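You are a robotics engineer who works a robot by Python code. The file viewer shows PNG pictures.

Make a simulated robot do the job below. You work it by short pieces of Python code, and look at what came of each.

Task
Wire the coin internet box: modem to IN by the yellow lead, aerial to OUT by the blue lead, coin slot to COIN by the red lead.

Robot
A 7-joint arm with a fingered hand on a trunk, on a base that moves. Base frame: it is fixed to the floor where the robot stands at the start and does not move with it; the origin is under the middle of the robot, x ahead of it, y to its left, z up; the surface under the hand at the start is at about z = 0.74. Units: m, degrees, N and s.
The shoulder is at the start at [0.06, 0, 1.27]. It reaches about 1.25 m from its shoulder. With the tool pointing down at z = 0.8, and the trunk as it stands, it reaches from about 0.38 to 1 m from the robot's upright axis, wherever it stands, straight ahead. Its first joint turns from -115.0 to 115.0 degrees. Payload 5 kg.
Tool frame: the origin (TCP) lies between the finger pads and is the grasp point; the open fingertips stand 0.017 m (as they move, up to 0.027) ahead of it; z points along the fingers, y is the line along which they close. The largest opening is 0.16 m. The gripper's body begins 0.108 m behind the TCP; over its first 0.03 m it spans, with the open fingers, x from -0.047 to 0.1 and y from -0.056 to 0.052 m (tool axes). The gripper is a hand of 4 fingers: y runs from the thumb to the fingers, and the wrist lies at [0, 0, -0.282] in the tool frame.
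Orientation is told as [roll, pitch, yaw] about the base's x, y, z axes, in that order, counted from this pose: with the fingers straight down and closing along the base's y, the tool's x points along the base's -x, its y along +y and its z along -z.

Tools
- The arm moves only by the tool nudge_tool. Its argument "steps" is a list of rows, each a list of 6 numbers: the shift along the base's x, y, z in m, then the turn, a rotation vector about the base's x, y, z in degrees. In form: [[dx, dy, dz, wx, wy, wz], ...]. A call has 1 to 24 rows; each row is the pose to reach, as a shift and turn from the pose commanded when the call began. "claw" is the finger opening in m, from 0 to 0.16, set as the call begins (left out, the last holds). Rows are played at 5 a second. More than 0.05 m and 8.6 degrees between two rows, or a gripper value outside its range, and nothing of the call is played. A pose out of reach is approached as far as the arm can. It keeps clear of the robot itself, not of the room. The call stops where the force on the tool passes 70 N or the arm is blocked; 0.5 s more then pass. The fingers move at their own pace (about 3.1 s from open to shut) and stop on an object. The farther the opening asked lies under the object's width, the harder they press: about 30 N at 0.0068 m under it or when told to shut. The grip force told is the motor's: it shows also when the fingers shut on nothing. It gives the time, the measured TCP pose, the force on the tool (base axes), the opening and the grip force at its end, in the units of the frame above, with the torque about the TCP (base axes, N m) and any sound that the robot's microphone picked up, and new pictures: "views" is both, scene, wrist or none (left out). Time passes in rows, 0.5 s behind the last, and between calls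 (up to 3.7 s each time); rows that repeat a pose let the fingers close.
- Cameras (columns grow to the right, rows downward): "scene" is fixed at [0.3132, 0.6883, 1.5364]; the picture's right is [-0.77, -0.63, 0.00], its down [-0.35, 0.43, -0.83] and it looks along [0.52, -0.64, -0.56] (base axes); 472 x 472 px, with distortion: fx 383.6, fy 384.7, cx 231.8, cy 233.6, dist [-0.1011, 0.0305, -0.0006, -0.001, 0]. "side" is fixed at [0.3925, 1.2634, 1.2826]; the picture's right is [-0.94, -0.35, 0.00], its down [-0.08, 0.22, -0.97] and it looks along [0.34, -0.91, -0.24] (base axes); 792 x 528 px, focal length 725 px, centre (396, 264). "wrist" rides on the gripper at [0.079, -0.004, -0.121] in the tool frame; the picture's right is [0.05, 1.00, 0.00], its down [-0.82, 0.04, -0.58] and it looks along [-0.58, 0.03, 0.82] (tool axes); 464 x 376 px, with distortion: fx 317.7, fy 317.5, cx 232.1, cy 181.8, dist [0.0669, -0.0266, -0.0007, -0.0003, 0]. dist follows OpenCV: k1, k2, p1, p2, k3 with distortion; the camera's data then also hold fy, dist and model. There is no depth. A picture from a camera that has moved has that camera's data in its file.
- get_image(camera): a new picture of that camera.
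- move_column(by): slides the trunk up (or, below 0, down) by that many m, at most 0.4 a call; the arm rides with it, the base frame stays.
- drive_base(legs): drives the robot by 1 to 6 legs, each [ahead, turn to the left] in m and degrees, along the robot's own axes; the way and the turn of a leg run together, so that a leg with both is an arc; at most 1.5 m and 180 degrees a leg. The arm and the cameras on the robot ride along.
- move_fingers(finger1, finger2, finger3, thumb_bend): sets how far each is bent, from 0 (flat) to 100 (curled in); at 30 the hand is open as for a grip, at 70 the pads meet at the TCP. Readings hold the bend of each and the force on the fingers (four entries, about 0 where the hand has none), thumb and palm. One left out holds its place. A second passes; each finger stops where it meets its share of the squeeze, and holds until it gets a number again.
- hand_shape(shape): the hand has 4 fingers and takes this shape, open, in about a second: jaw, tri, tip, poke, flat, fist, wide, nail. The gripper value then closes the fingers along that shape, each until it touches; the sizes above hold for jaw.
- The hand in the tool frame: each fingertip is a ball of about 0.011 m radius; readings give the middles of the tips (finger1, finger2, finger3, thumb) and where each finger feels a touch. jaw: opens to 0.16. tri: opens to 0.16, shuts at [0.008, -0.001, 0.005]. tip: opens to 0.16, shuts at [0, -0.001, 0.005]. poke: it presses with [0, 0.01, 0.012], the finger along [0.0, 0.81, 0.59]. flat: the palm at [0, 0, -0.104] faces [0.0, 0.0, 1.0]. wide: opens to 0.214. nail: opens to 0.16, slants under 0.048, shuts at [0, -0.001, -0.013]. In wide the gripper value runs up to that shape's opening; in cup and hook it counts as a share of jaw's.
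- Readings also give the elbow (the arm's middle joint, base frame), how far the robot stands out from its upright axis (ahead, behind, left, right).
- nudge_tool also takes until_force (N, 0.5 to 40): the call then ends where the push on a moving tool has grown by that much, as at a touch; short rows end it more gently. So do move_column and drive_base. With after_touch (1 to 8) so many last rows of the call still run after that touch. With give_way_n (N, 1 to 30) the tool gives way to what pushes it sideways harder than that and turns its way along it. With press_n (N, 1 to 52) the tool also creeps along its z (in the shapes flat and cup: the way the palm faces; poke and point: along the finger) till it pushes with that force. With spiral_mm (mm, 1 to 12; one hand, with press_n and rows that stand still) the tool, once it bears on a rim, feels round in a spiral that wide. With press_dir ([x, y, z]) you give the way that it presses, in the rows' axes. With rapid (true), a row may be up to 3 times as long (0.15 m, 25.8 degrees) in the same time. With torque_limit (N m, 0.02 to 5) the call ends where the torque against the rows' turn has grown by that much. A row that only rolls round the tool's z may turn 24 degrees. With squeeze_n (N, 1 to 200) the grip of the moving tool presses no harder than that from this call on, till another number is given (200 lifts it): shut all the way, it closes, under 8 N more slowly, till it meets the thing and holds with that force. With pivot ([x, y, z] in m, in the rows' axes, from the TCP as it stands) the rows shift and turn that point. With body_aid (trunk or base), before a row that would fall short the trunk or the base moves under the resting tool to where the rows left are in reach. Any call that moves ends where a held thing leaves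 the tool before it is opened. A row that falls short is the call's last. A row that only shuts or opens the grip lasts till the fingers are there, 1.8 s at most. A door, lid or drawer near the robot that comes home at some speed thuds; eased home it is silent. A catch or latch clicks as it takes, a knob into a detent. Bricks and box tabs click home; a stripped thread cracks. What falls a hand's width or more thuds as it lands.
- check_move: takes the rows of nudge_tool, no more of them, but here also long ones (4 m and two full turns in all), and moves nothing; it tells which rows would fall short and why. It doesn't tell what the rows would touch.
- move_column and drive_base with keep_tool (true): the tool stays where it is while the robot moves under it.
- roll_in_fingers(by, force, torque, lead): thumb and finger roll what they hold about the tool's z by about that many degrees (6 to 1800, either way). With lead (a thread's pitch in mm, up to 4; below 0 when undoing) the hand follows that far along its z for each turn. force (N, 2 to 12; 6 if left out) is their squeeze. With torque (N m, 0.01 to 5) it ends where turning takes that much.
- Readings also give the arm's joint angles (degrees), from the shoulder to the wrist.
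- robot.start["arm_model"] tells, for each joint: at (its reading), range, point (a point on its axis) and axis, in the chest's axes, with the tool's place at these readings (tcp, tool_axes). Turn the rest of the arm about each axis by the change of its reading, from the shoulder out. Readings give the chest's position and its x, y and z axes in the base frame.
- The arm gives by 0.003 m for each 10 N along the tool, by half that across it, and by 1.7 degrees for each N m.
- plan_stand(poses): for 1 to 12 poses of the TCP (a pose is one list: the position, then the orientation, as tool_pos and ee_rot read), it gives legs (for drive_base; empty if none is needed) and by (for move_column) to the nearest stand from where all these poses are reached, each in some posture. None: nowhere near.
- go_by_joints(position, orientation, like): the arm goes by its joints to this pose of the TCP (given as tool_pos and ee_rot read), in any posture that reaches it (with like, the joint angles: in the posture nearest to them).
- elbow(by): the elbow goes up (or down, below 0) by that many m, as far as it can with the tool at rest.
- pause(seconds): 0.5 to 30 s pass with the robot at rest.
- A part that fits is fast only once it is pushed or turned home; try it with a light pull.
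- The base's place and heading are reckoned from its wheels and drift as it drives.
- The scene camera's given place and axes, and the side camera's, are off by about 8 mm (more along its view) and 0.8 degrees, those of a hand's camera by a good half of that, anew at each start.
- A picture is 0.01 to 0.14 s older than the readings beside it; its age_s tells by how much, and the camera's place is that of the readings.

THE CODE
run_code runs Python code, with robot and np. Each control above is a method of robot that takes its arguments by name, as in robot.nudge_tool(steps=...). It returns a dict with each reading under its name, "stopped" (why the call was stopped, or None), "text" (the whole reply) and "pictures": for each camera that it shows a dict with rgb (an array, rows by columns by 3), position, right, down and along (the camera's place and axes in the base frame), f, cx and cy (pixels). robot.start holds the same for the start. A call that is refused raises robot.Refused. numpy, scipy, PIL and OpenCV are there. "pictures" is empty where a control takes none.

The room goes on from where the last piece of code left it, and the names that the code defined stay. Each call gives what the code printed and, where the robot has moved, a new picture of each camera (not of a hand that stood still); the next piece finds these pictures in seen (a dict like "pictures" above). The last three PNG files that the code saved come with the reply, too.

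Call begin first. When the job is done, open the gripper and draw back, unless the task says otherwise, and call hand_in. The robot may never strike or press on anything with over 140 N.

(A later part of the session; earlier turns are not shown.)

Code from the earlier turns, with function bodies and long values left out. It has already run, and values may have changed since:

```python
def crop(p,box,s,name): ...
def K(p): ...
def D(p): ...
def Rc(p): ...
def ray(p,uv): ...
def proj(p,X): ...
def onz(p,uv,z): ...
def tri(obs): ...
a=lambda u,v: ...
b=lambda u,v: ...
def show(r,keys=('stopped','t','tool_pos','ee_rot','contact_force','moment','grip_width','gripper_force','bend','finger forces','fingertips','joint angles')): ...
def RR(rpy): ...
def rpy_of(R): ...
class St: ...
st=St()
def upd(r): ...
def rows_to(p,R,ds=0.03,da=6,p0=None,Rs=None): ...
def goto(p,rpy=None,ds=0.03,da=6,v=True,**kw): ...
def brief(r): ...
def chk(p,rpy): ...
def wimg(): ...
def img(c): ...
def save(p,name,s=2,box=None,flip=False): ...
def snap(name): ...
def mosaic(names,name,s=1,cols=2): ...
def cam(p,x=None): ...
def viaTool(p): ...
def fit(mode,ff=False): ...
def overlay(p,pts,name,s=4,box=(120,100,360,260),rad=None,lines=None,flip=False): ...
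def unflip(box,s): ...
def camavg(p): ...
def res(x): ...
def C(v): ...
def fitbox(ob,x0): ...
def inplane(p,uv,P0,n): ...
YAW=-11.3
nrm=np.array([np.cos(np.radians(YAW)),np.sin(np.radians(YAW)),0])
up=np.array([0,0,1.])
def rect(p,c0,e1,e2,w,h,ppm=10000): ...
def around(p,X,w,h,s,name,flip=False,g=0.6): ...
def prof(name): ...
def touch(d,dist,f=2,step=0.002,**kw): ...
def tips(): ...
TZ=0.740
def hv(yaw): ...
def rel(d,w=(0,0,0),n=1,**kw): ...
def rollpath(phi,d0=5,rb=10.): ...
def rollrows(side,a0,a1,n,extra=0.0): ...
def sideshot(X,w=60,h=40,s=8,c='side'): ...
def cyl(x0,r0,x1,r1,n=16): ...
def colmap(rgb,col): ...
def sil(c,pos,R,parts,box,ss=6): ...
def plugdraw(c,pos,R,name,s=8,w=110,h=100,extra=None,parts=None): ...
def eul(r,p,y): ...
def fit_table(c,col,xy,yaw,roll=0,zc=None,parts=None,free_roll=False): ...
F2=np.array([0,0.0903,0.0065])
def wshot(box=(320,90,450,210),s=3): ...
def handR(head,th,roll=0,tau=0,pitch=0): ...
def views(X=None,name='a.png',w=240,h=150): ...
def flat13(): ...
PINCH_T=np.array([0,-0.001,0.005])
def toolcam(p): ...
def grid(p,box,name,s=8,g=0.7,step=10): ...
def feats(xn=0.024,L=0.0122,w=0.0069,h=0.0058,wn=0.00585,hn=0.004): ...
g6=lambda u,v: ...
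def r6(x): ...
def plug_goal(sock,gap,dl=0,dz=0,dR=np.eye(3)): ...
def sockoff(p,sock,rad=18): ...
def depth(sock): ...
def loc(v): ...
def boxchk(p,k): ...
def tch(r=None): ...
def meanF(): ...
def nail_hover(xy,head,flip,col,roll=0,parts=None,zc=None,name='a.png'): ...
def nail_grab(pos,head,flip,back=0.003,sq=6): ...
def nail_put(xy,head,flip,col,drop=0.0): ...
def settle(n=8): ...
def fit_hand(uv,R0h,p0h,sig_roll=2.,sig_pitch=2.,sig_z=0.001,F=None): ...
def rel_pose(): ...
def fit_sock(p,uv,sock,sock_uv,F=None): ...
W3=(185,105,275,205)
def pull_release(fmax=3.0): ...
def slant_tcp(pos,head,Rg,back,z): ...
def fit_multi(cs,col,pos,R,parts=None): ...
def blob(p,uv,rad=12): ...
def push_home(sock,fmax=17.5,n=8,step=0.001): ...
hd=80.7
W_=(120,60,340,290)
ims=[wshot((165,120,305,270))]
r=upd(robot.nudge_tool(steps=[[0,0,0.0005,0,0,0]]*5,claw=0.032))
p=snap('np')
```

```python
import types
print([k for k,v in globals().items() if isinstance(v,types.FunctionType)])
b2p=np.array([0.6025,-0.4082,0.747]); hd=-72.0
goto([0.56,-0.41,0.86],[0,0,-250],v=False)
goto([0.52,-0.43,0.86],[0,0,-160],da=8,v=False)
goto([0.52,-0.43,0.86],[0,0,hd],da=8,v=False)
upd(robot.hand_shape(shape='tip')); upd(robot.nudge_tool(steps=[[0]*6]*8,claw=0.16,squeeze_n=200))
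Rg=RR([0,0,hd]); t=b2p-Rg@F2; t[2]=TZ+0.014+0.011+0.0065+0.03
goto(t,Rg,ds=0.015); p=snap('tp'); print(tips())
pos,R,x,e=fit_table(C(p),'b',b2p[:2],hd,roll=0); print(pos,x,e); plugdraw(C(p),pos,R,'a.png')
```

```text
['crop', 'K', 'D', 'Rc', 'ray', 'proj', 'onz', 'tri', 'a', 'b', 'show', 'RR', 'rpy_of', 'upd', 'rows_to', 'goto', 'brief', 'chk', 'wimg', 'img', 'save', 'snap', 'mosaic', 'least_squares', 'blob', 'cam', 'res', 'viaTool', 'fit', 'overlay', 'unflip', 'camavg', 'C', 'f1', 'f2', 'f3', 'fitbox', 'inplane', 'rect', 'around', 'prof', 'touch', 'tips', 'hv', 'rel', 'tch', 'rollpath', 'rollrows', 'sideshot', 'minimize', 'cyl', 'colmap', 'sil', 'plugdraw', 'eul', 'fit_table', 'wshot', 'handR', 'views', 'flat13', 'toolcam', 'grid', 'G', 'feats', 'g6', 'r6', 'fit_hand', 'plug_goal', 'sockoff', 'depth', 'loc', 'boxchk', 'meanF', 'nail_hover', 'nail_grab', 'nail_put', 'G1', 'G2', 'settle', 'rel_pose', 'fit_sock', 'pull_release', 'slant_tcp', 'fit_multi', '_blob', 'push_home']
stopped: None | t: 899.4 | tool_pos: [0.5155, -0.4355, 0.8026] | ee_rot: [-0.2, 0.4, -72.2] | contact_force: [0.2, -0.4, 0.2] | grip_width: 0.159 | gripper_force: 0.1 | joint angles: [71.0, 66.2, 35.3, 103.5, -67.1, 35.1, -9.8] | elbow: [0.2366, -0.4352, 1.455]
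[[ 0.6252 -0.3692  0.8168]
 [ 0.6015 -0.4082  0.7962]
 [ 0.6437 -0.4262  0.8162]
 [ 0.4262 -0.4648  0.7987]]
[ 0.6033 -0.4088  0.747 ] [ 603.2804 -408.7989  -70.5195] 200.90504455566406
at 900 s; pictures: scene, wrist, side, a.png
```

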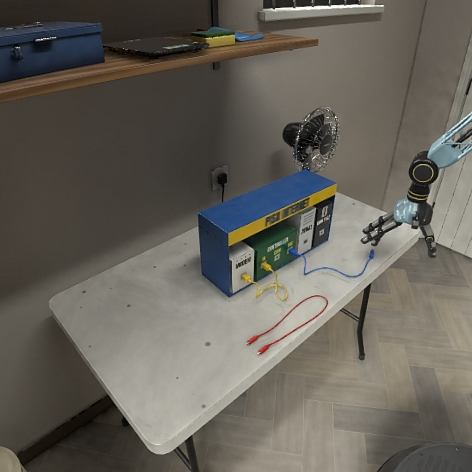

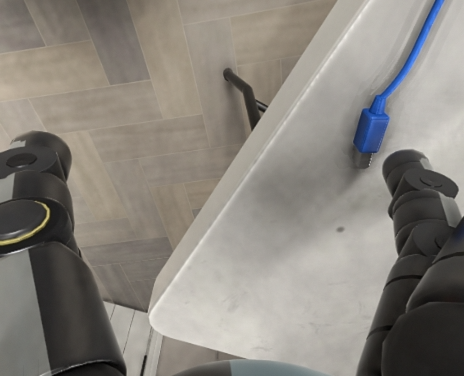

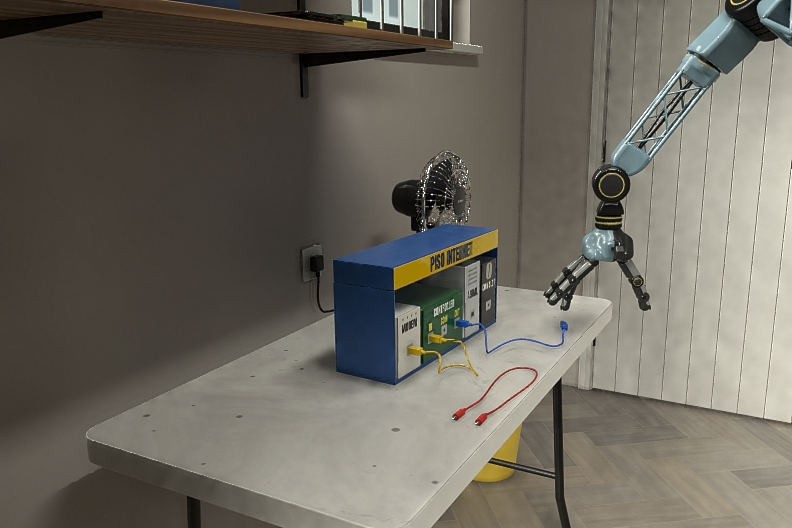

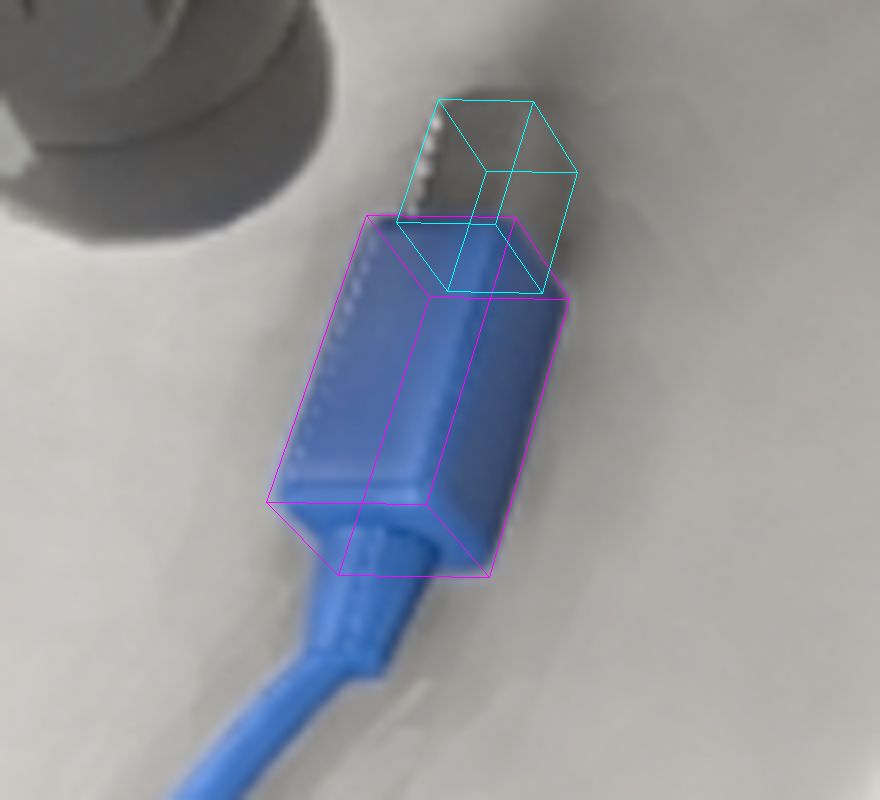

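```python
def topple(pos,hd,s,off=0.003,steps=((3,0),(3,0),(3,0),(3,0),(3,-0.4),(2.5,-1.2),(2,-1.2))):
    Lf=hv(hd+90)*s; Rg=RR([0,0,hd]); t=pos+Lf*off+hv(hd)*0.001-Rg@F2; t[2]=TZ+0.014+0.011+0.0065+0.008
    goto(t,Rg,ds=0.008,v=False); upd(robot.pause(seconds=0.5))
    e=(pos+Lf*off+hv(hd)*0.001-tips()[1]); e[2]=0; print('aim error mm',e*1000)
    if np.linalg.norm(e)>0.0012: rel(e*0.7)
    r=touch([0,0,-1],0.014,2.5,0.001); print(tips()[1],r['finger forces'],tch()[:1])
    rel([0,0,-0.001]); Wb=(335,115,445,225); ims=[wshot(Wb,3)]
    for a_,b_ in steps:
        r=rel(Lf*a_/1000+up*b_/1000); print(round((tips()[1]-pos)@Lf*1000,1),round((tips()[1][2]-TZ)*1000,1),r['finger forces'][1],np.round(r['contact_force'],1)); ims.append(wshot(Wb,3))
    rel(up*0.03,n=4); mosaic(ims,'b.png',1,4); p=snap('tp')
    for rl in (0,90):
        q=fit_table(C(p),'b',(pos+Lf*0.013)[:2],hd,roll=rl); print(rl,q[2],q[3])
    grid(p,(290,70,440,220),'a.png',6)
b2p=np.array([0.6031,-0.4086,0.747]); hd=-71.0
topple(b2p,hd,+1)
```

```text
aim error mm [-0.2312  0.6187  0.    ]
[ 0.6095 -0.4078  0.764 ] [0.0, 2.2, 0.1, 0.0, 0.1, 0.0] ['touch: [-, [-0.0006, 0.0913, 0.0146], -, -]']
7.6 24.0 3.8 [ 1.1 -0.2  4.5]
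8.0 24.1 3.3 [-0.3 -0.9  3. ]
13.1 22.9 2.2 [1.6 0.2 0.8]
15.1 23.3 1.9 [ 0.7 -1.   1. ]
18.0 21.7 1.7 [0.9 0.9 2.3]
21.1 19.5 0.0 [ 0.4 -0.7  0.5]
23.7 20.0 0.0 [0.4 0.2 0.1]
0 [ 610.212  -407.2631  -76.6166] 167.66712951660156
90 [ 611.0087 -407.8514  -76.0064] 173.3354949951172
at 912 s; pictures: scene, wrist, side, b.png, a.png
```

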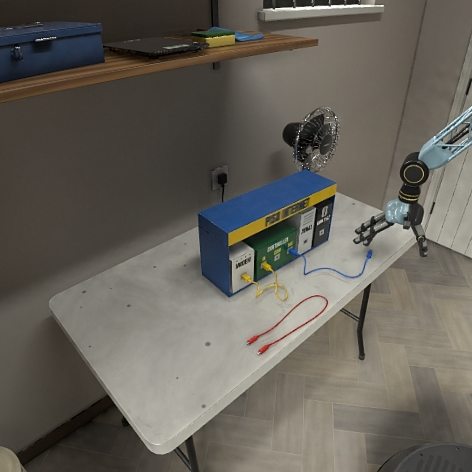

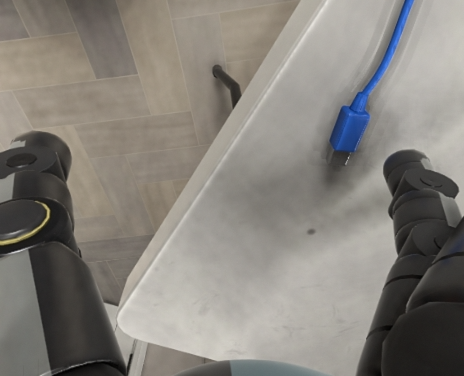

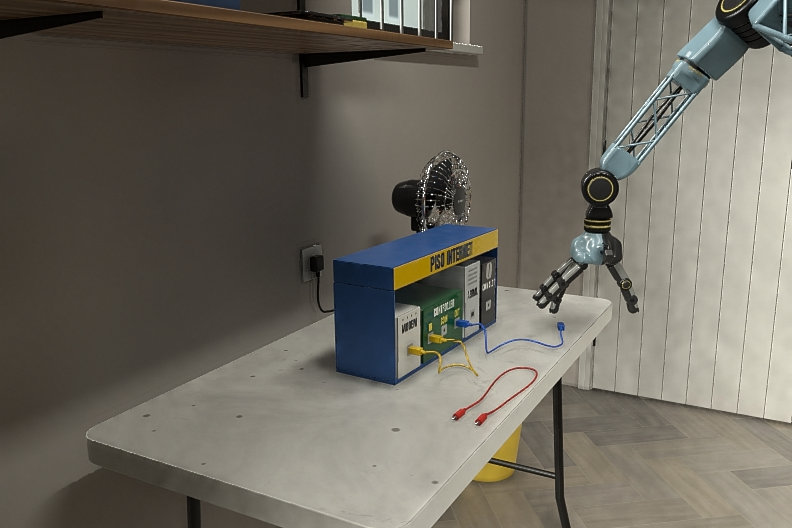

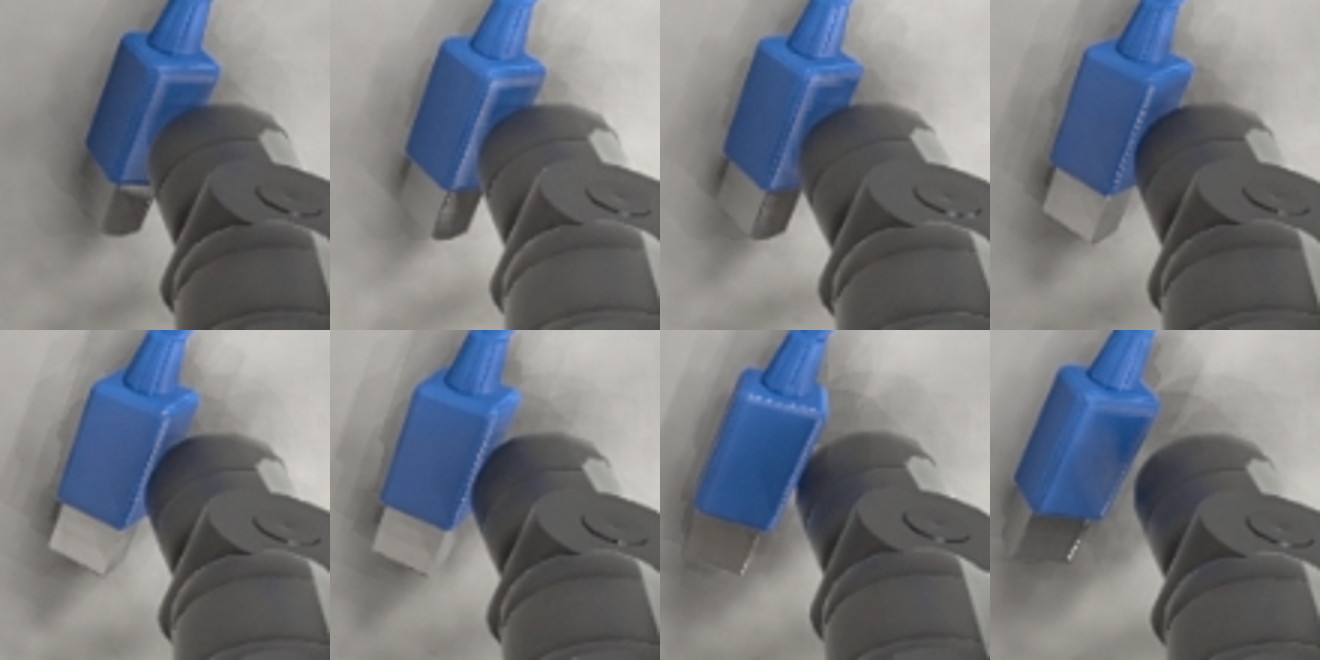

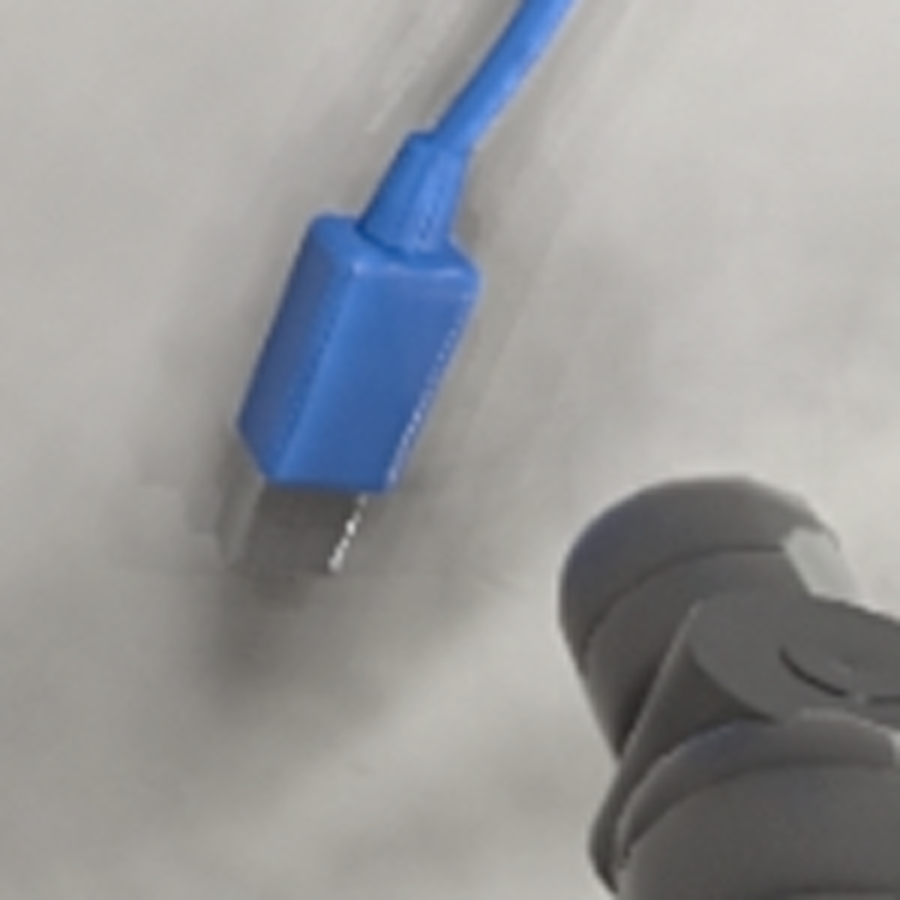

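```python
b2p=np.array([0.611,-0.4079,0.746]); hd=-76.0
goto([0.54,-0.42,0.92],[0,0,-90],v=False,claw=0.034)
goto([0.54,-0.42,0.95],[0,0,-175],da=8,v=False)
goto([0.55,-0.42,0.95],[0,0,-256],da=8)
Rg=handR(hd,70,3,-3)
print(chk([0.60,-0.40,0.88],rpy_of(Rg)))
goto([0.60,-0.40,0.88],Rg,ds=0.02,da=5)
goto(slant_tcp(b2p,hd,Rg,0.007,TZ+0.05),Rg,ds=0.015)
p=snap('sh')
pos,R,x,e=fit_table(C(p),'b',b2p[:2],hd,roll=90); print(pos,x,e)
plugdraw(C(p),pos,R,'a.png'); print(tips())
```

```text
stopped: None | t: 919.1 | tool_pos: [0.5491, -0.4194, 0.9502] | ee_rot: [0.1, -0.3, 103.7] | contact_force: [-0.1, -0.7, 0.2] | grip_width: 0.034 | gripper_force: 0.0 | joint angles: [45.6, 44.6, 6.4, 106.0, -8.9, 30.2, 133.0] | elbow: [0.3303, -0.2676, 1.6124]
every row is in reach
fingertips at the last pose, as now bent (base frame): [[0.476, -0.421, 0.909], [0.575, -0.412, 0.876], [0.473, -0.401, 0.853], [0.629, -0.398, 0.879]]
stopped: None | t: 922.5 | tool_pos: [0.6005, -0.3999, 0.8784] | ee_rot: [-5.1, 70.1, 96.4] | contact_force: [0.2, -0.3, -0.2] | grip_width: 0.0341 | gripper_force: 0.1 | joint angles: [-36.2, 97.7, -56.4, 114.5, 62.3, -9.8, 139.4] | elbow: [0.4772, 0.2608, 1.1945]
stopped: None | t: 925.4 | tool_pos: [0.6068, -0.3985, 0.793] | ee_rot: [-6.0, 70.1, 95.6] | contact_force: [0.6, 0.4, -0.1] | grip_width: 0.0341 | gripper_force: 0.1 | joint angles: [-27.1, 95.5, -44.3, 106.4, 82.7, -23.6, 116.0] | elbow: [0.5129, 0.194, 1.2015]
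[ 0.6103 -0.4098  0.746 ] [ 610.3097 -409.7878  -75.96  ] 134.34808349609375
[[ 0.4826 -0.4195  0.8215]
 [ 0.5821 -0.41    0.7897]
 [ 0.4805 -0.3989  0.7659]
 [ 0.6352 -0.3962  0.7931]]
at 926 s; pictures: scene, wrist, side, a.png
```

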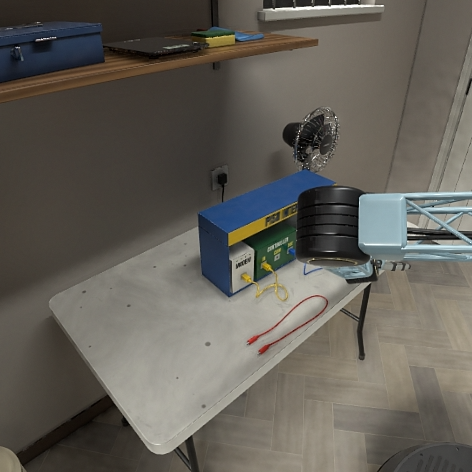

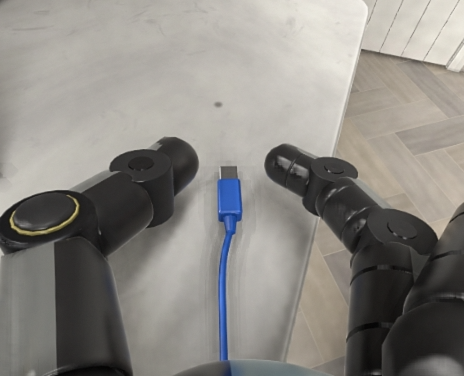

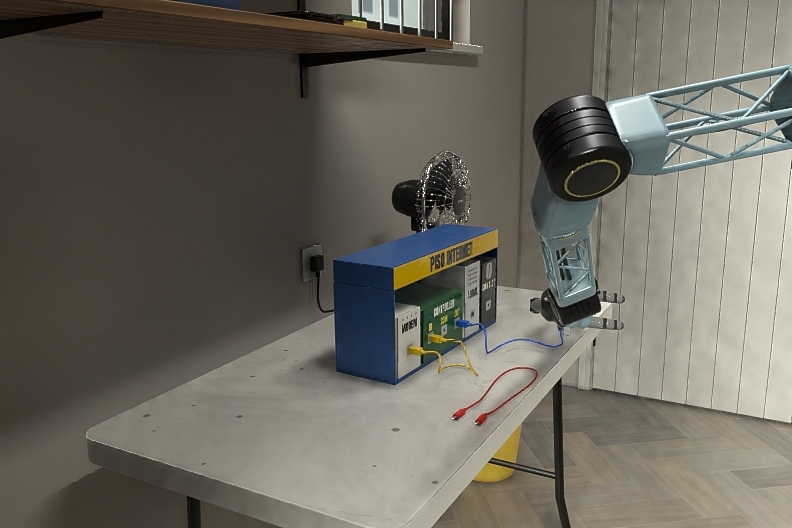

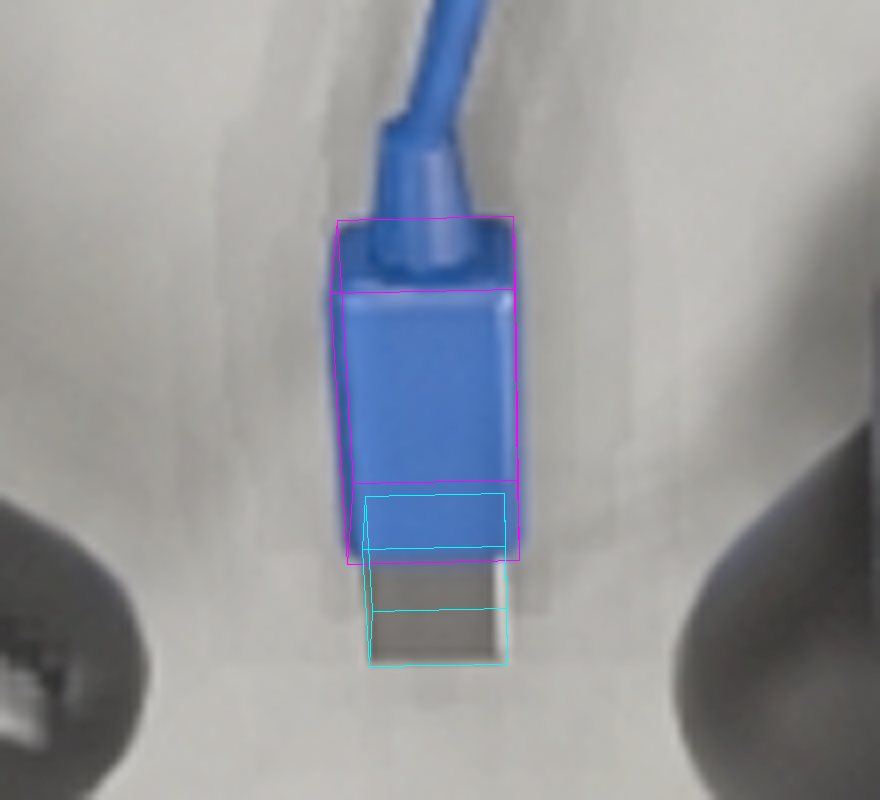

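```python
b2p=pos.copy(); head=-76.0
Rg=handR(head,68,2,-3)
goto(slant_tcp(b2p,head,Rg,0.006,TZ+0.02),Rg,ds=0.008,v=False)
W_=(165,100,305,230)
r=touch([0,0,-1],0.012,2,0.001); print(st.p+st.R@PINCH_T,r['finger forces'],tch()); print(tips()); ims=[wshot(W_,3)]
mosaic(ims,'a.png',1,1)
```

```text
[ 0.6093 -0.4026  0.7516] [0.0, 0.0, 0.0, 0.0, 1.2, 0.0] ['touch: [-, -, -, [-0.0073, -0.0321, 0.017]]', 'stopped in row 11: the force on the tool changed by as much as was asked; the commanded po']
[[ 0.4843 -0.4207  0.7847]
 [ 0.5828 -0.4098  0.7505]
 [ 0.4806 -0.3982  0.7299]
 [ 0.636  -0.396   0.7529]]
at 930 s; pictures: scene, wrist, side, a.png
```

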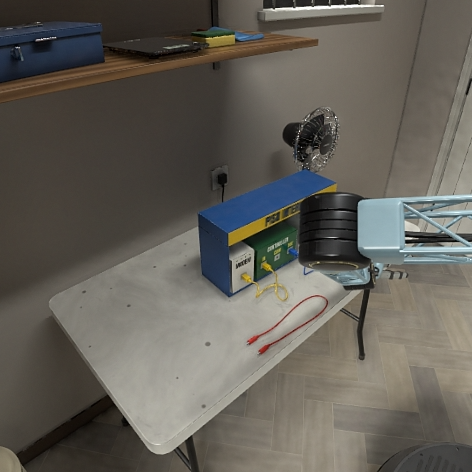

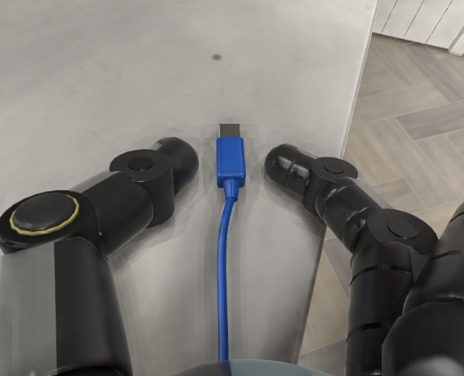

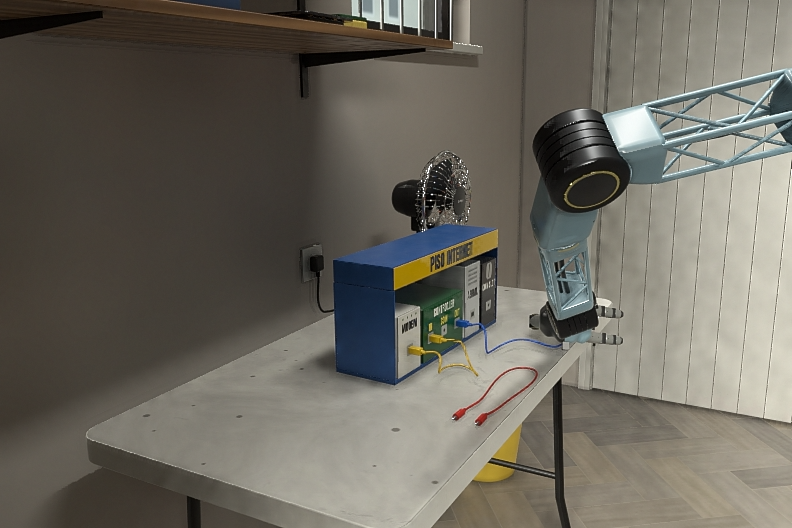

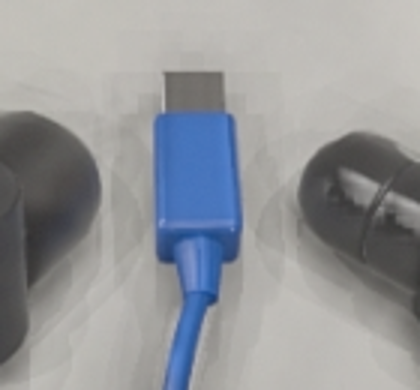

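```python
ims=[wshot(W_,3)]
r=upd(robot.nudge_tool(steps=[[0]*6]*6,claw=0.0,squeeze_n=6,press_n=1.5,press_dir=[0,0,-1])); Rclose=st.R.copy(); print(st.p+st.R@PINCH_T,r['grip_width'],r['finger forces'],r['text'][r['text'].find('touch:'):][:120]); ims.append(wshot(W_,3))
r=rel([0,0,0.02],n=5); print(r['stopped'],r['grip_width'],r['finger forces']); ims.append(wshot(W_,3))
r=upd(robot.nudge_tool(steps=[[0]*6]*6,claw=0.0,squeeze_n=15)); print(r['stopped'],r['grip_width'],r['finger forces']); ims.append(wshot(W_,3)); mosaic(ims,'a.png',1,4); print(st.r['text'][st.r['text'].find('touch:'):][:120])
```

```text
[ 0.6094 -0.4022  0.7521] 0.0099 [0.0, 4.3, 0.0, 0.0, 5.2, 0.0] touch: [-, [0.0005, 0.0073, 0.0061], -, [-0.0013, -0.0102, 0.0078]]
joint angles: [-25.4, 97.9, -42.7, 102.5, 85.0, -22.
None 0.0099 [0.0, 4.2, 0.1, 0.1, 4.3, 0.0]
None 0.0094 [0.0, 7.2, 0.0, 0.0, 7.2, 0.0]
touch: [-, [0.0001, 0.0068, 0.0065], -, [-0.0004, -0.008, 0.0049]]
joint angles: [-25.8, 96.1, -43.3, 104.5, 83.0, -22.5
at 935 s; pictures: scene, wrist, side, a.png
```

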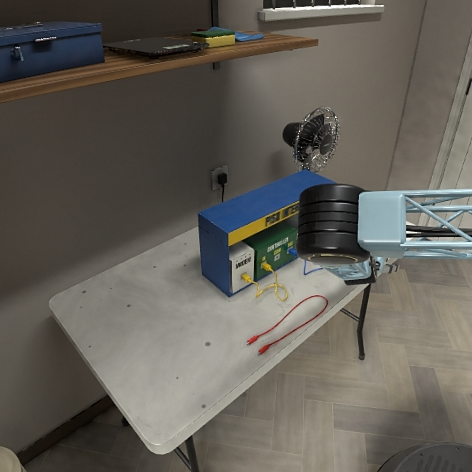

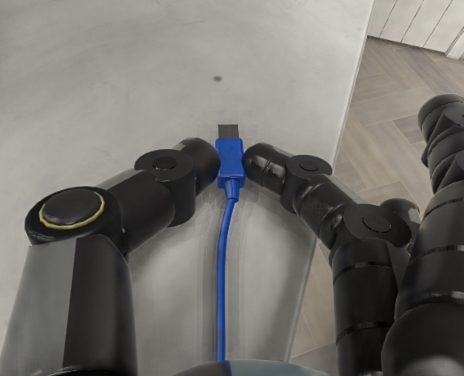

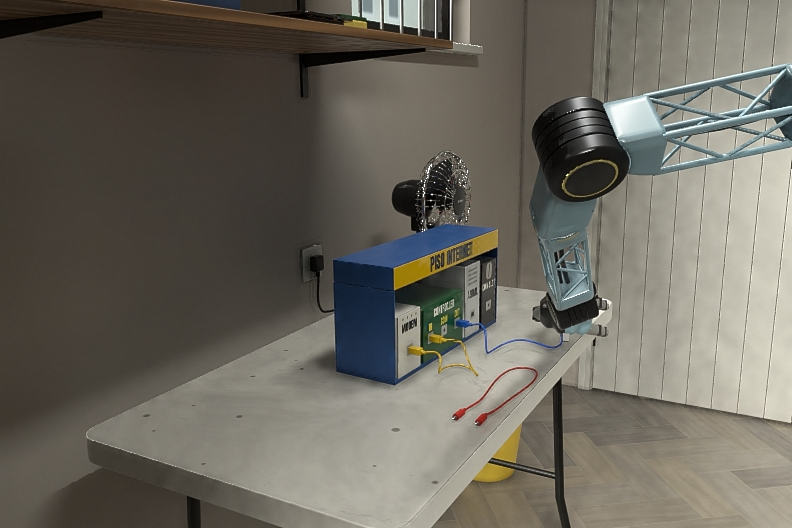

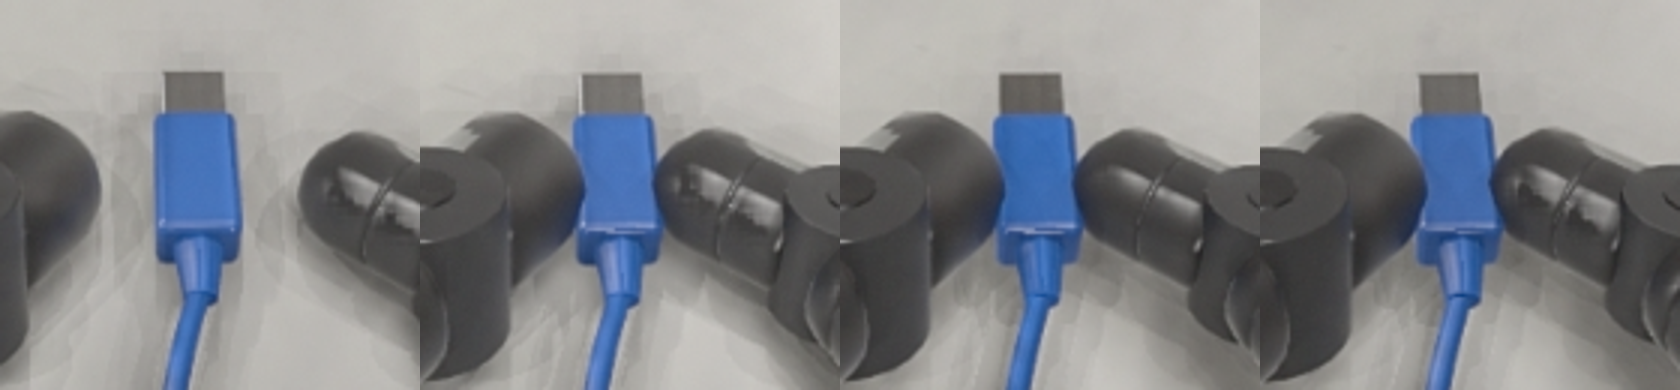

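```python
rel([0,0,0.04],n=4); flat13(); print(st.r['finger forces'],st.r['bend'])
R1=handR(-55,68,1,-3); goto([0.63,-0.37,0.85],R1,ds=0.012,da=3)
R2=handR(-30,68,0,-3); goto([0.67,-0.31,0.85],R2,ds=0.012,da=3)
R3=handR(YAW,68,0,-3); goto([0.70,-0.25,0.825],R3,ds=0.012,da=3)
p=snap('h3'); G=grid(p,(190,110,275,215),'a.png',9); show(st.r)
```

```text
[0.1, 7.2, 0.1, 0.0, 7.2, 0.0] [9.0, 68.0, 9.0, 68.0]
stopped: None | t: 943.1 | tool_pos: [0.6291, -0.3689, 0.8482] | ee_rot: [-0.1, 67.8, 122.1] | contact_force: [-0.6, 0.0, 0.1] | grip_width: 0.1244 | gripper_force: 6.8 | joint angles: [-23.0, 85.6, -40.8, 119.4, 39.0, -44.1, 138.9] | elbow: [0.5329, 0.1684, 1.2883]
stopped: None | t: 945.4 | tool_pos: [0.6717, -0.3092, 0.8518] | ee_rot: [2.7, 67.9, 150.0] | contact_force: [0.2, 0.1, 1.0] | grip_width: 0.1244 | gripper_force: 7.2 | joint angles: [-23.1, 89.2, -42.6, 122.3, 19.6, -66.3, 144.6] | elbow: [0.5304, 0.1687, 1.2634]
stopped: None | t: 947.2 | tool_pos: [0.6995, -0.2508, 0.8232] | ee_rot: [3.2, 68.5, 169.1] | contact_force: [-0.8, 0.1, -0.1] | grip_width: 0.1244 | gripper_force: 7.7 | joint angles: [-23.5, 94.8, -44.2, 119.7, 11.5, -81.0, 144.2] | elbow: [0.5253, 0.1711, 1.2094]
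stopped: None | t: 947.7 | tool_pos: [0.6994, -0.2505, 0.8232] | ee_rot: [3.1, 68.4, 169.1] | contact_force: [-0.1, 0.7, 0.9] | moment: [0.0, 0.01, 0.02] | grip_width: 0.1244 | gripper_force: 6.8 | bend: [9.0, 68.0, 9.0, 68.0] | finger forces: [0.1, 7.2, 0.1, 0.1, 7.2, 0.1] | fingertips: [[0.0296, 0.1171, -0.0092], [0.0004, 0.0147, 0.0058], [-0.0298, 0.1169, -0.0104], [0.0005, -0.018, 0.0049]] | joint angles: [-23.4, 94.8, -44.2, 119.7, 11.5, -81.0, 144.2]
at 948 s; pictures: scene, wrist, side, a.png
```

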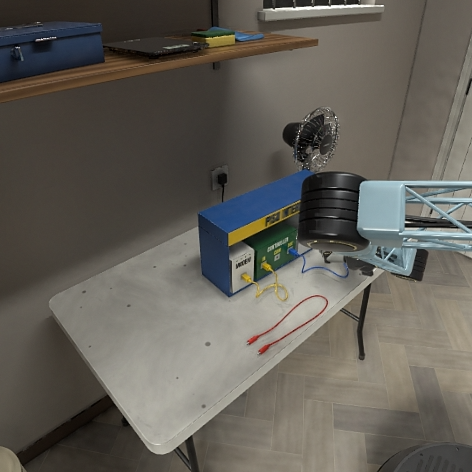

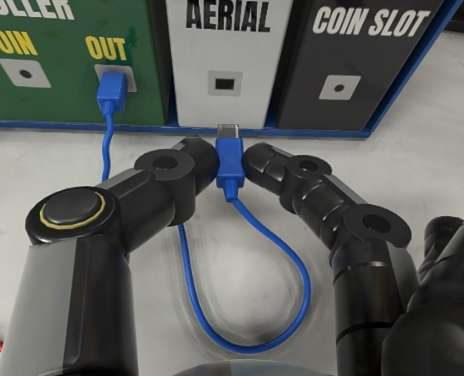

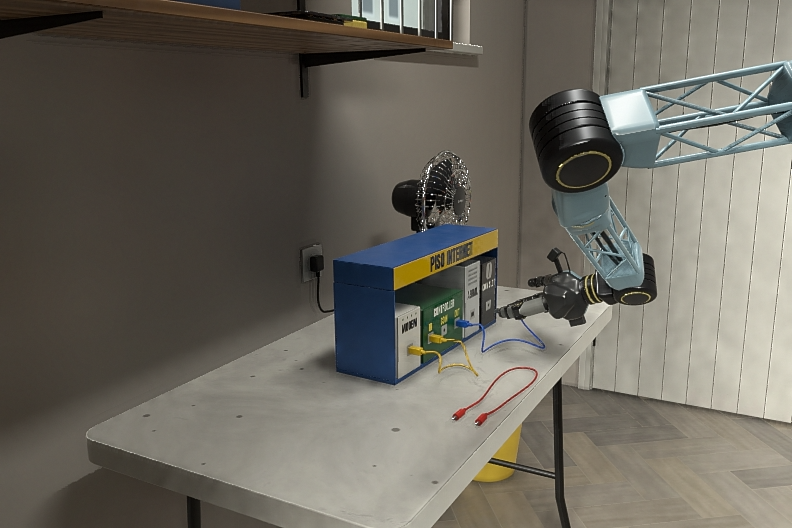

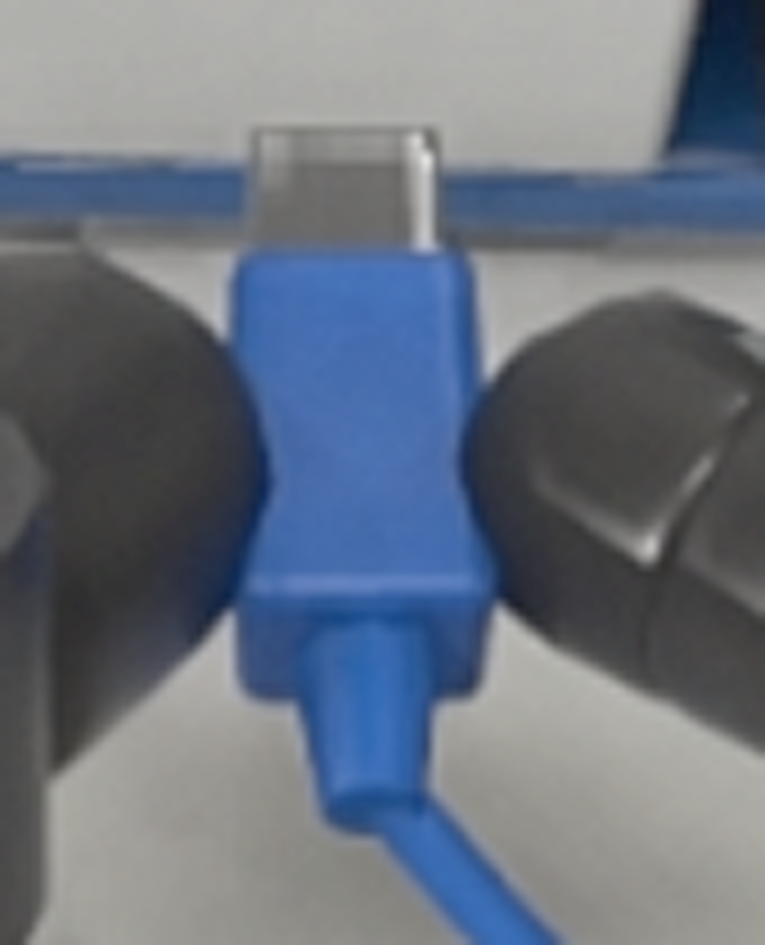

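```python
uv=[G(251,128),G(438,128),G(233,252),G(474,253),G(240,583),G(494,584),G(243,697),G(484,697)]
R0h=Rclose.T@eul(0,0,-76); p0h=PINCH_T+R0h@[0.007,0,-0.006]
ph,Rh=fit_hand(uv,R0h,p0h,sig_roll=2,sig_pitch=2,sig_z=0.001)
print('pinch in plug frame',Rh.T@(PINCH_T-ph)*1000)
upd(robot.elbow(by=0.10)); show(st.r)
pg,Rt=plug_goal('aerial',0.035,dz=0.001); print(pg,Rt[:,2],Rt[:,1]); goto(pg,Rt,ds=0.008,da=3,v=False)
pg,Rt=plug_goal('aerial',0.016,dz=0.001); goto(pg,Rt,ds=0.008,v=False)
p=snap('i1'); d=sockoff(p,'aerial',18); print(depth('aerial')); G=grid(p,(190,70,280,200),'a.png',8)
```

```text
fit [ 0.0117 -0.2435 -0.4306] [0.0564 1.6279 0.2627] 2.477043204980447
pinch in plug frame [-7.1904  0.2818  6.2286]
stopped: None | t: 953.0 | tool_pos: [0.6996, -0.2507, 0.823] | ee_rot: [4.3, 68.4, 169.9] | contact_force: [0.9, 0.2, -0.2] | moment: [0.0, -0.03, 0.01] | grip_width: 0.1244 | gripper_force: 6.8 | bend: [9.0, 68.0, 9.0, 68.0] | finger forces: [0.1, 7.2, 0.0, 0.0, 7.1, 0.0] | fingertips: [[0.0296, 0.1171, -0.0092], [0.0004, 0.0147, 0.0058], [-0.0298, 0.1169, -0.0104], [0.0005, -0.018, 0.0049]] | joint angles: [58.3, 82.6, 29.8, 119.4, -20.3, -71.7, 50.4]
[ 0.7182 -0.2553  0.8085] [ 0.909  -0.2245 -0.3511] [-0.2454 -0.9693 -0.0156]
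uv [226.4459 107.7687] pred [226.0012 109.394 ] area 244.61111111111111 to go: gap,left,up (mm) [15.7195  0.2657  0.1286] plug rpy [-0.1809 -0.096   0.1263]
[-15.3  -0.2   0.6]
at 956 s; pictures: scene, wrist, side, a.png
```

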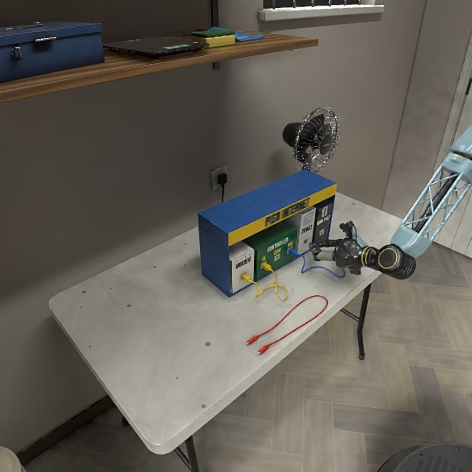

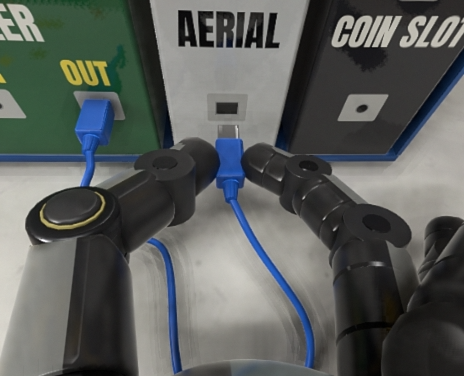

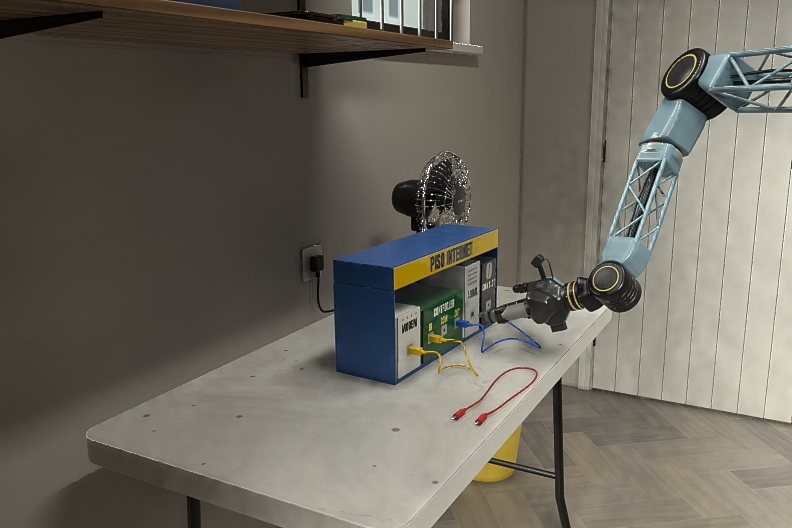

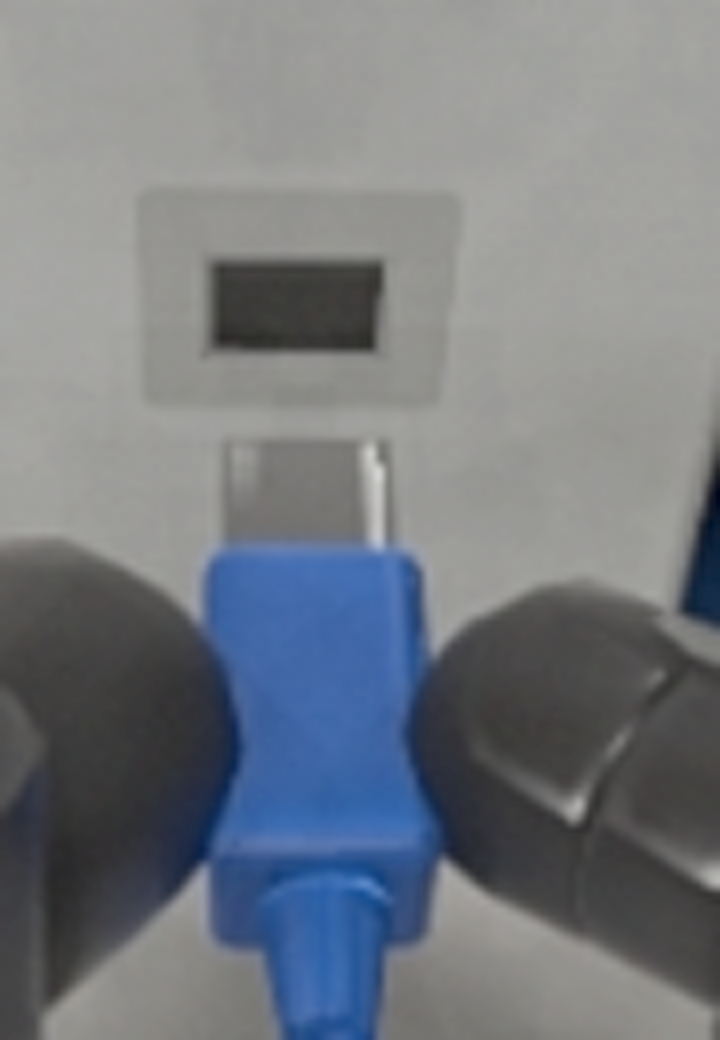

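```python
rel(d-nrm*0.004,n=4); p=snap('i2'); ims=[wshot(W3,5)]
print(depth('aerial'))
r=touch(nrm,0.014,3,0.001); print(depth('aerial'),loc(r['contact_force']),tch()); ims.append(wshot(W3,5)); print(meanF())
mosaic(ims,'a.png',1,2); p=snap('i3'); G=grid(p,(190,100,280,210),'b.png',9)
```

```text
[-5.2 -0.   0.2]
[ 5.5 -0.1 -0.1] [-0.75  0.16 -0.6 ] ['touch: [-, [0.0004, 0.0071, 0.006], -, [0.0, -0.0075, 0.0049]]', 'stopped in row 12: the force on the tool changed by as much as was asked; the commanded po']
[-0.49  0.32  0.22]
at 961 s; pictures: scene, wrist, side, a.png, b.png
```

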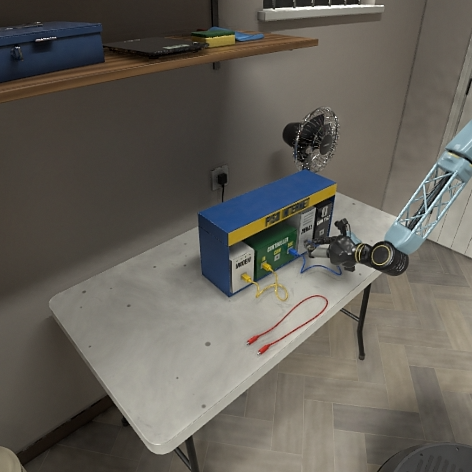

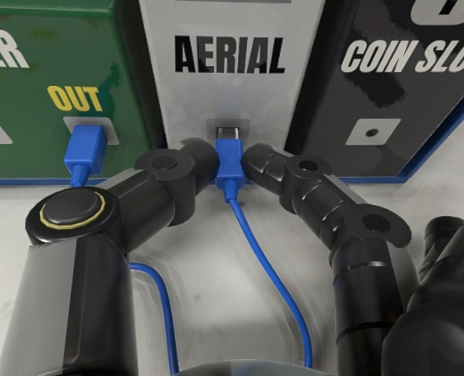

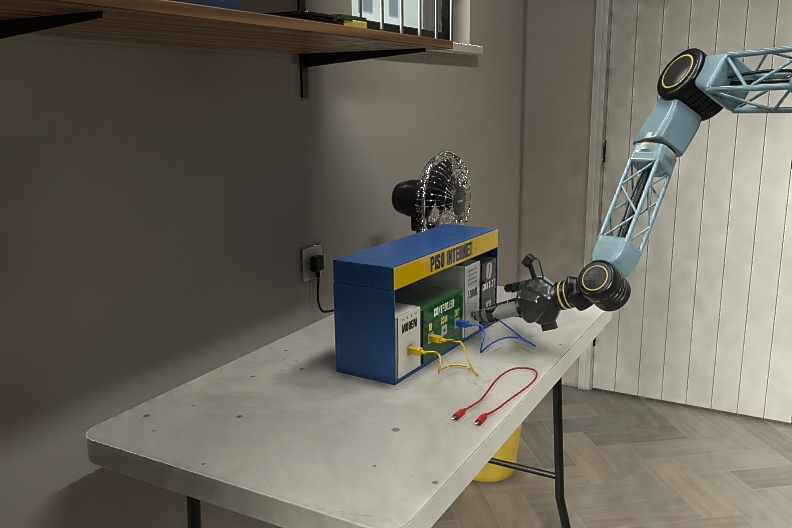

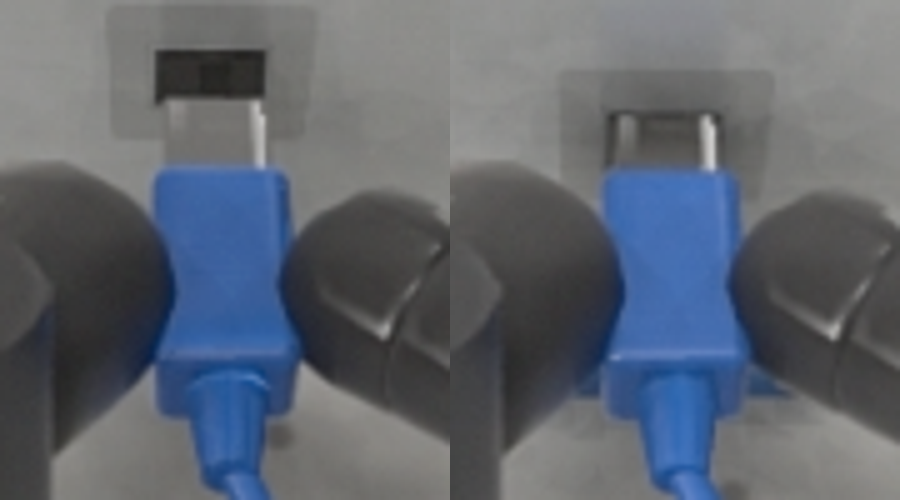

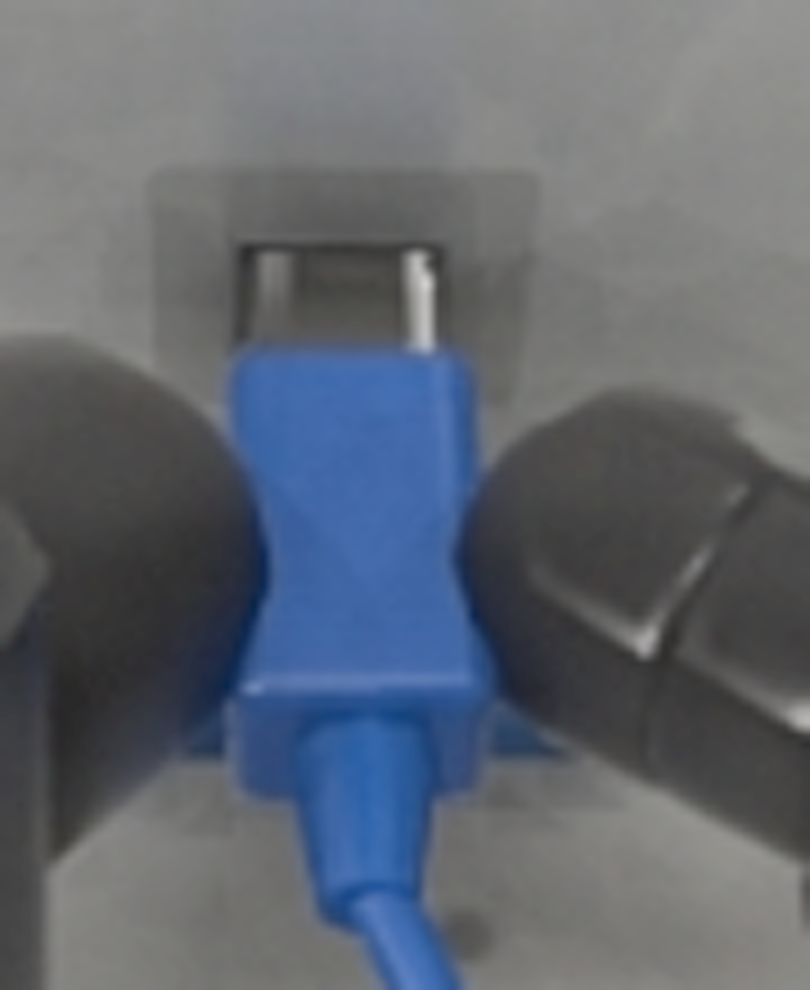

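```python
ims=[]
r=touch(nrm,0.008,5,0.001); print(depth('aerial'),loc(r['contact_force']),tch()); ims.append(wshot(W3,5)); print(meanF())
p=snap('i3'); G=grid(p,(190,100,280,210),'b.png',9)
```

```text
[8.5 0.5 0.2] [-2.69 -0.84 -0.2 ] ['touch: [-, [0.0002, 0.0073, 0.007], -, [0.0006, -0.0081, 0.0054]]', 'stopped in row 8: the force on the tool changed by as much as was asked; the commanded pos']
[-1.79  0.4   0.23]
at 965 s; pictures: scene, wrist, side, b.png
```

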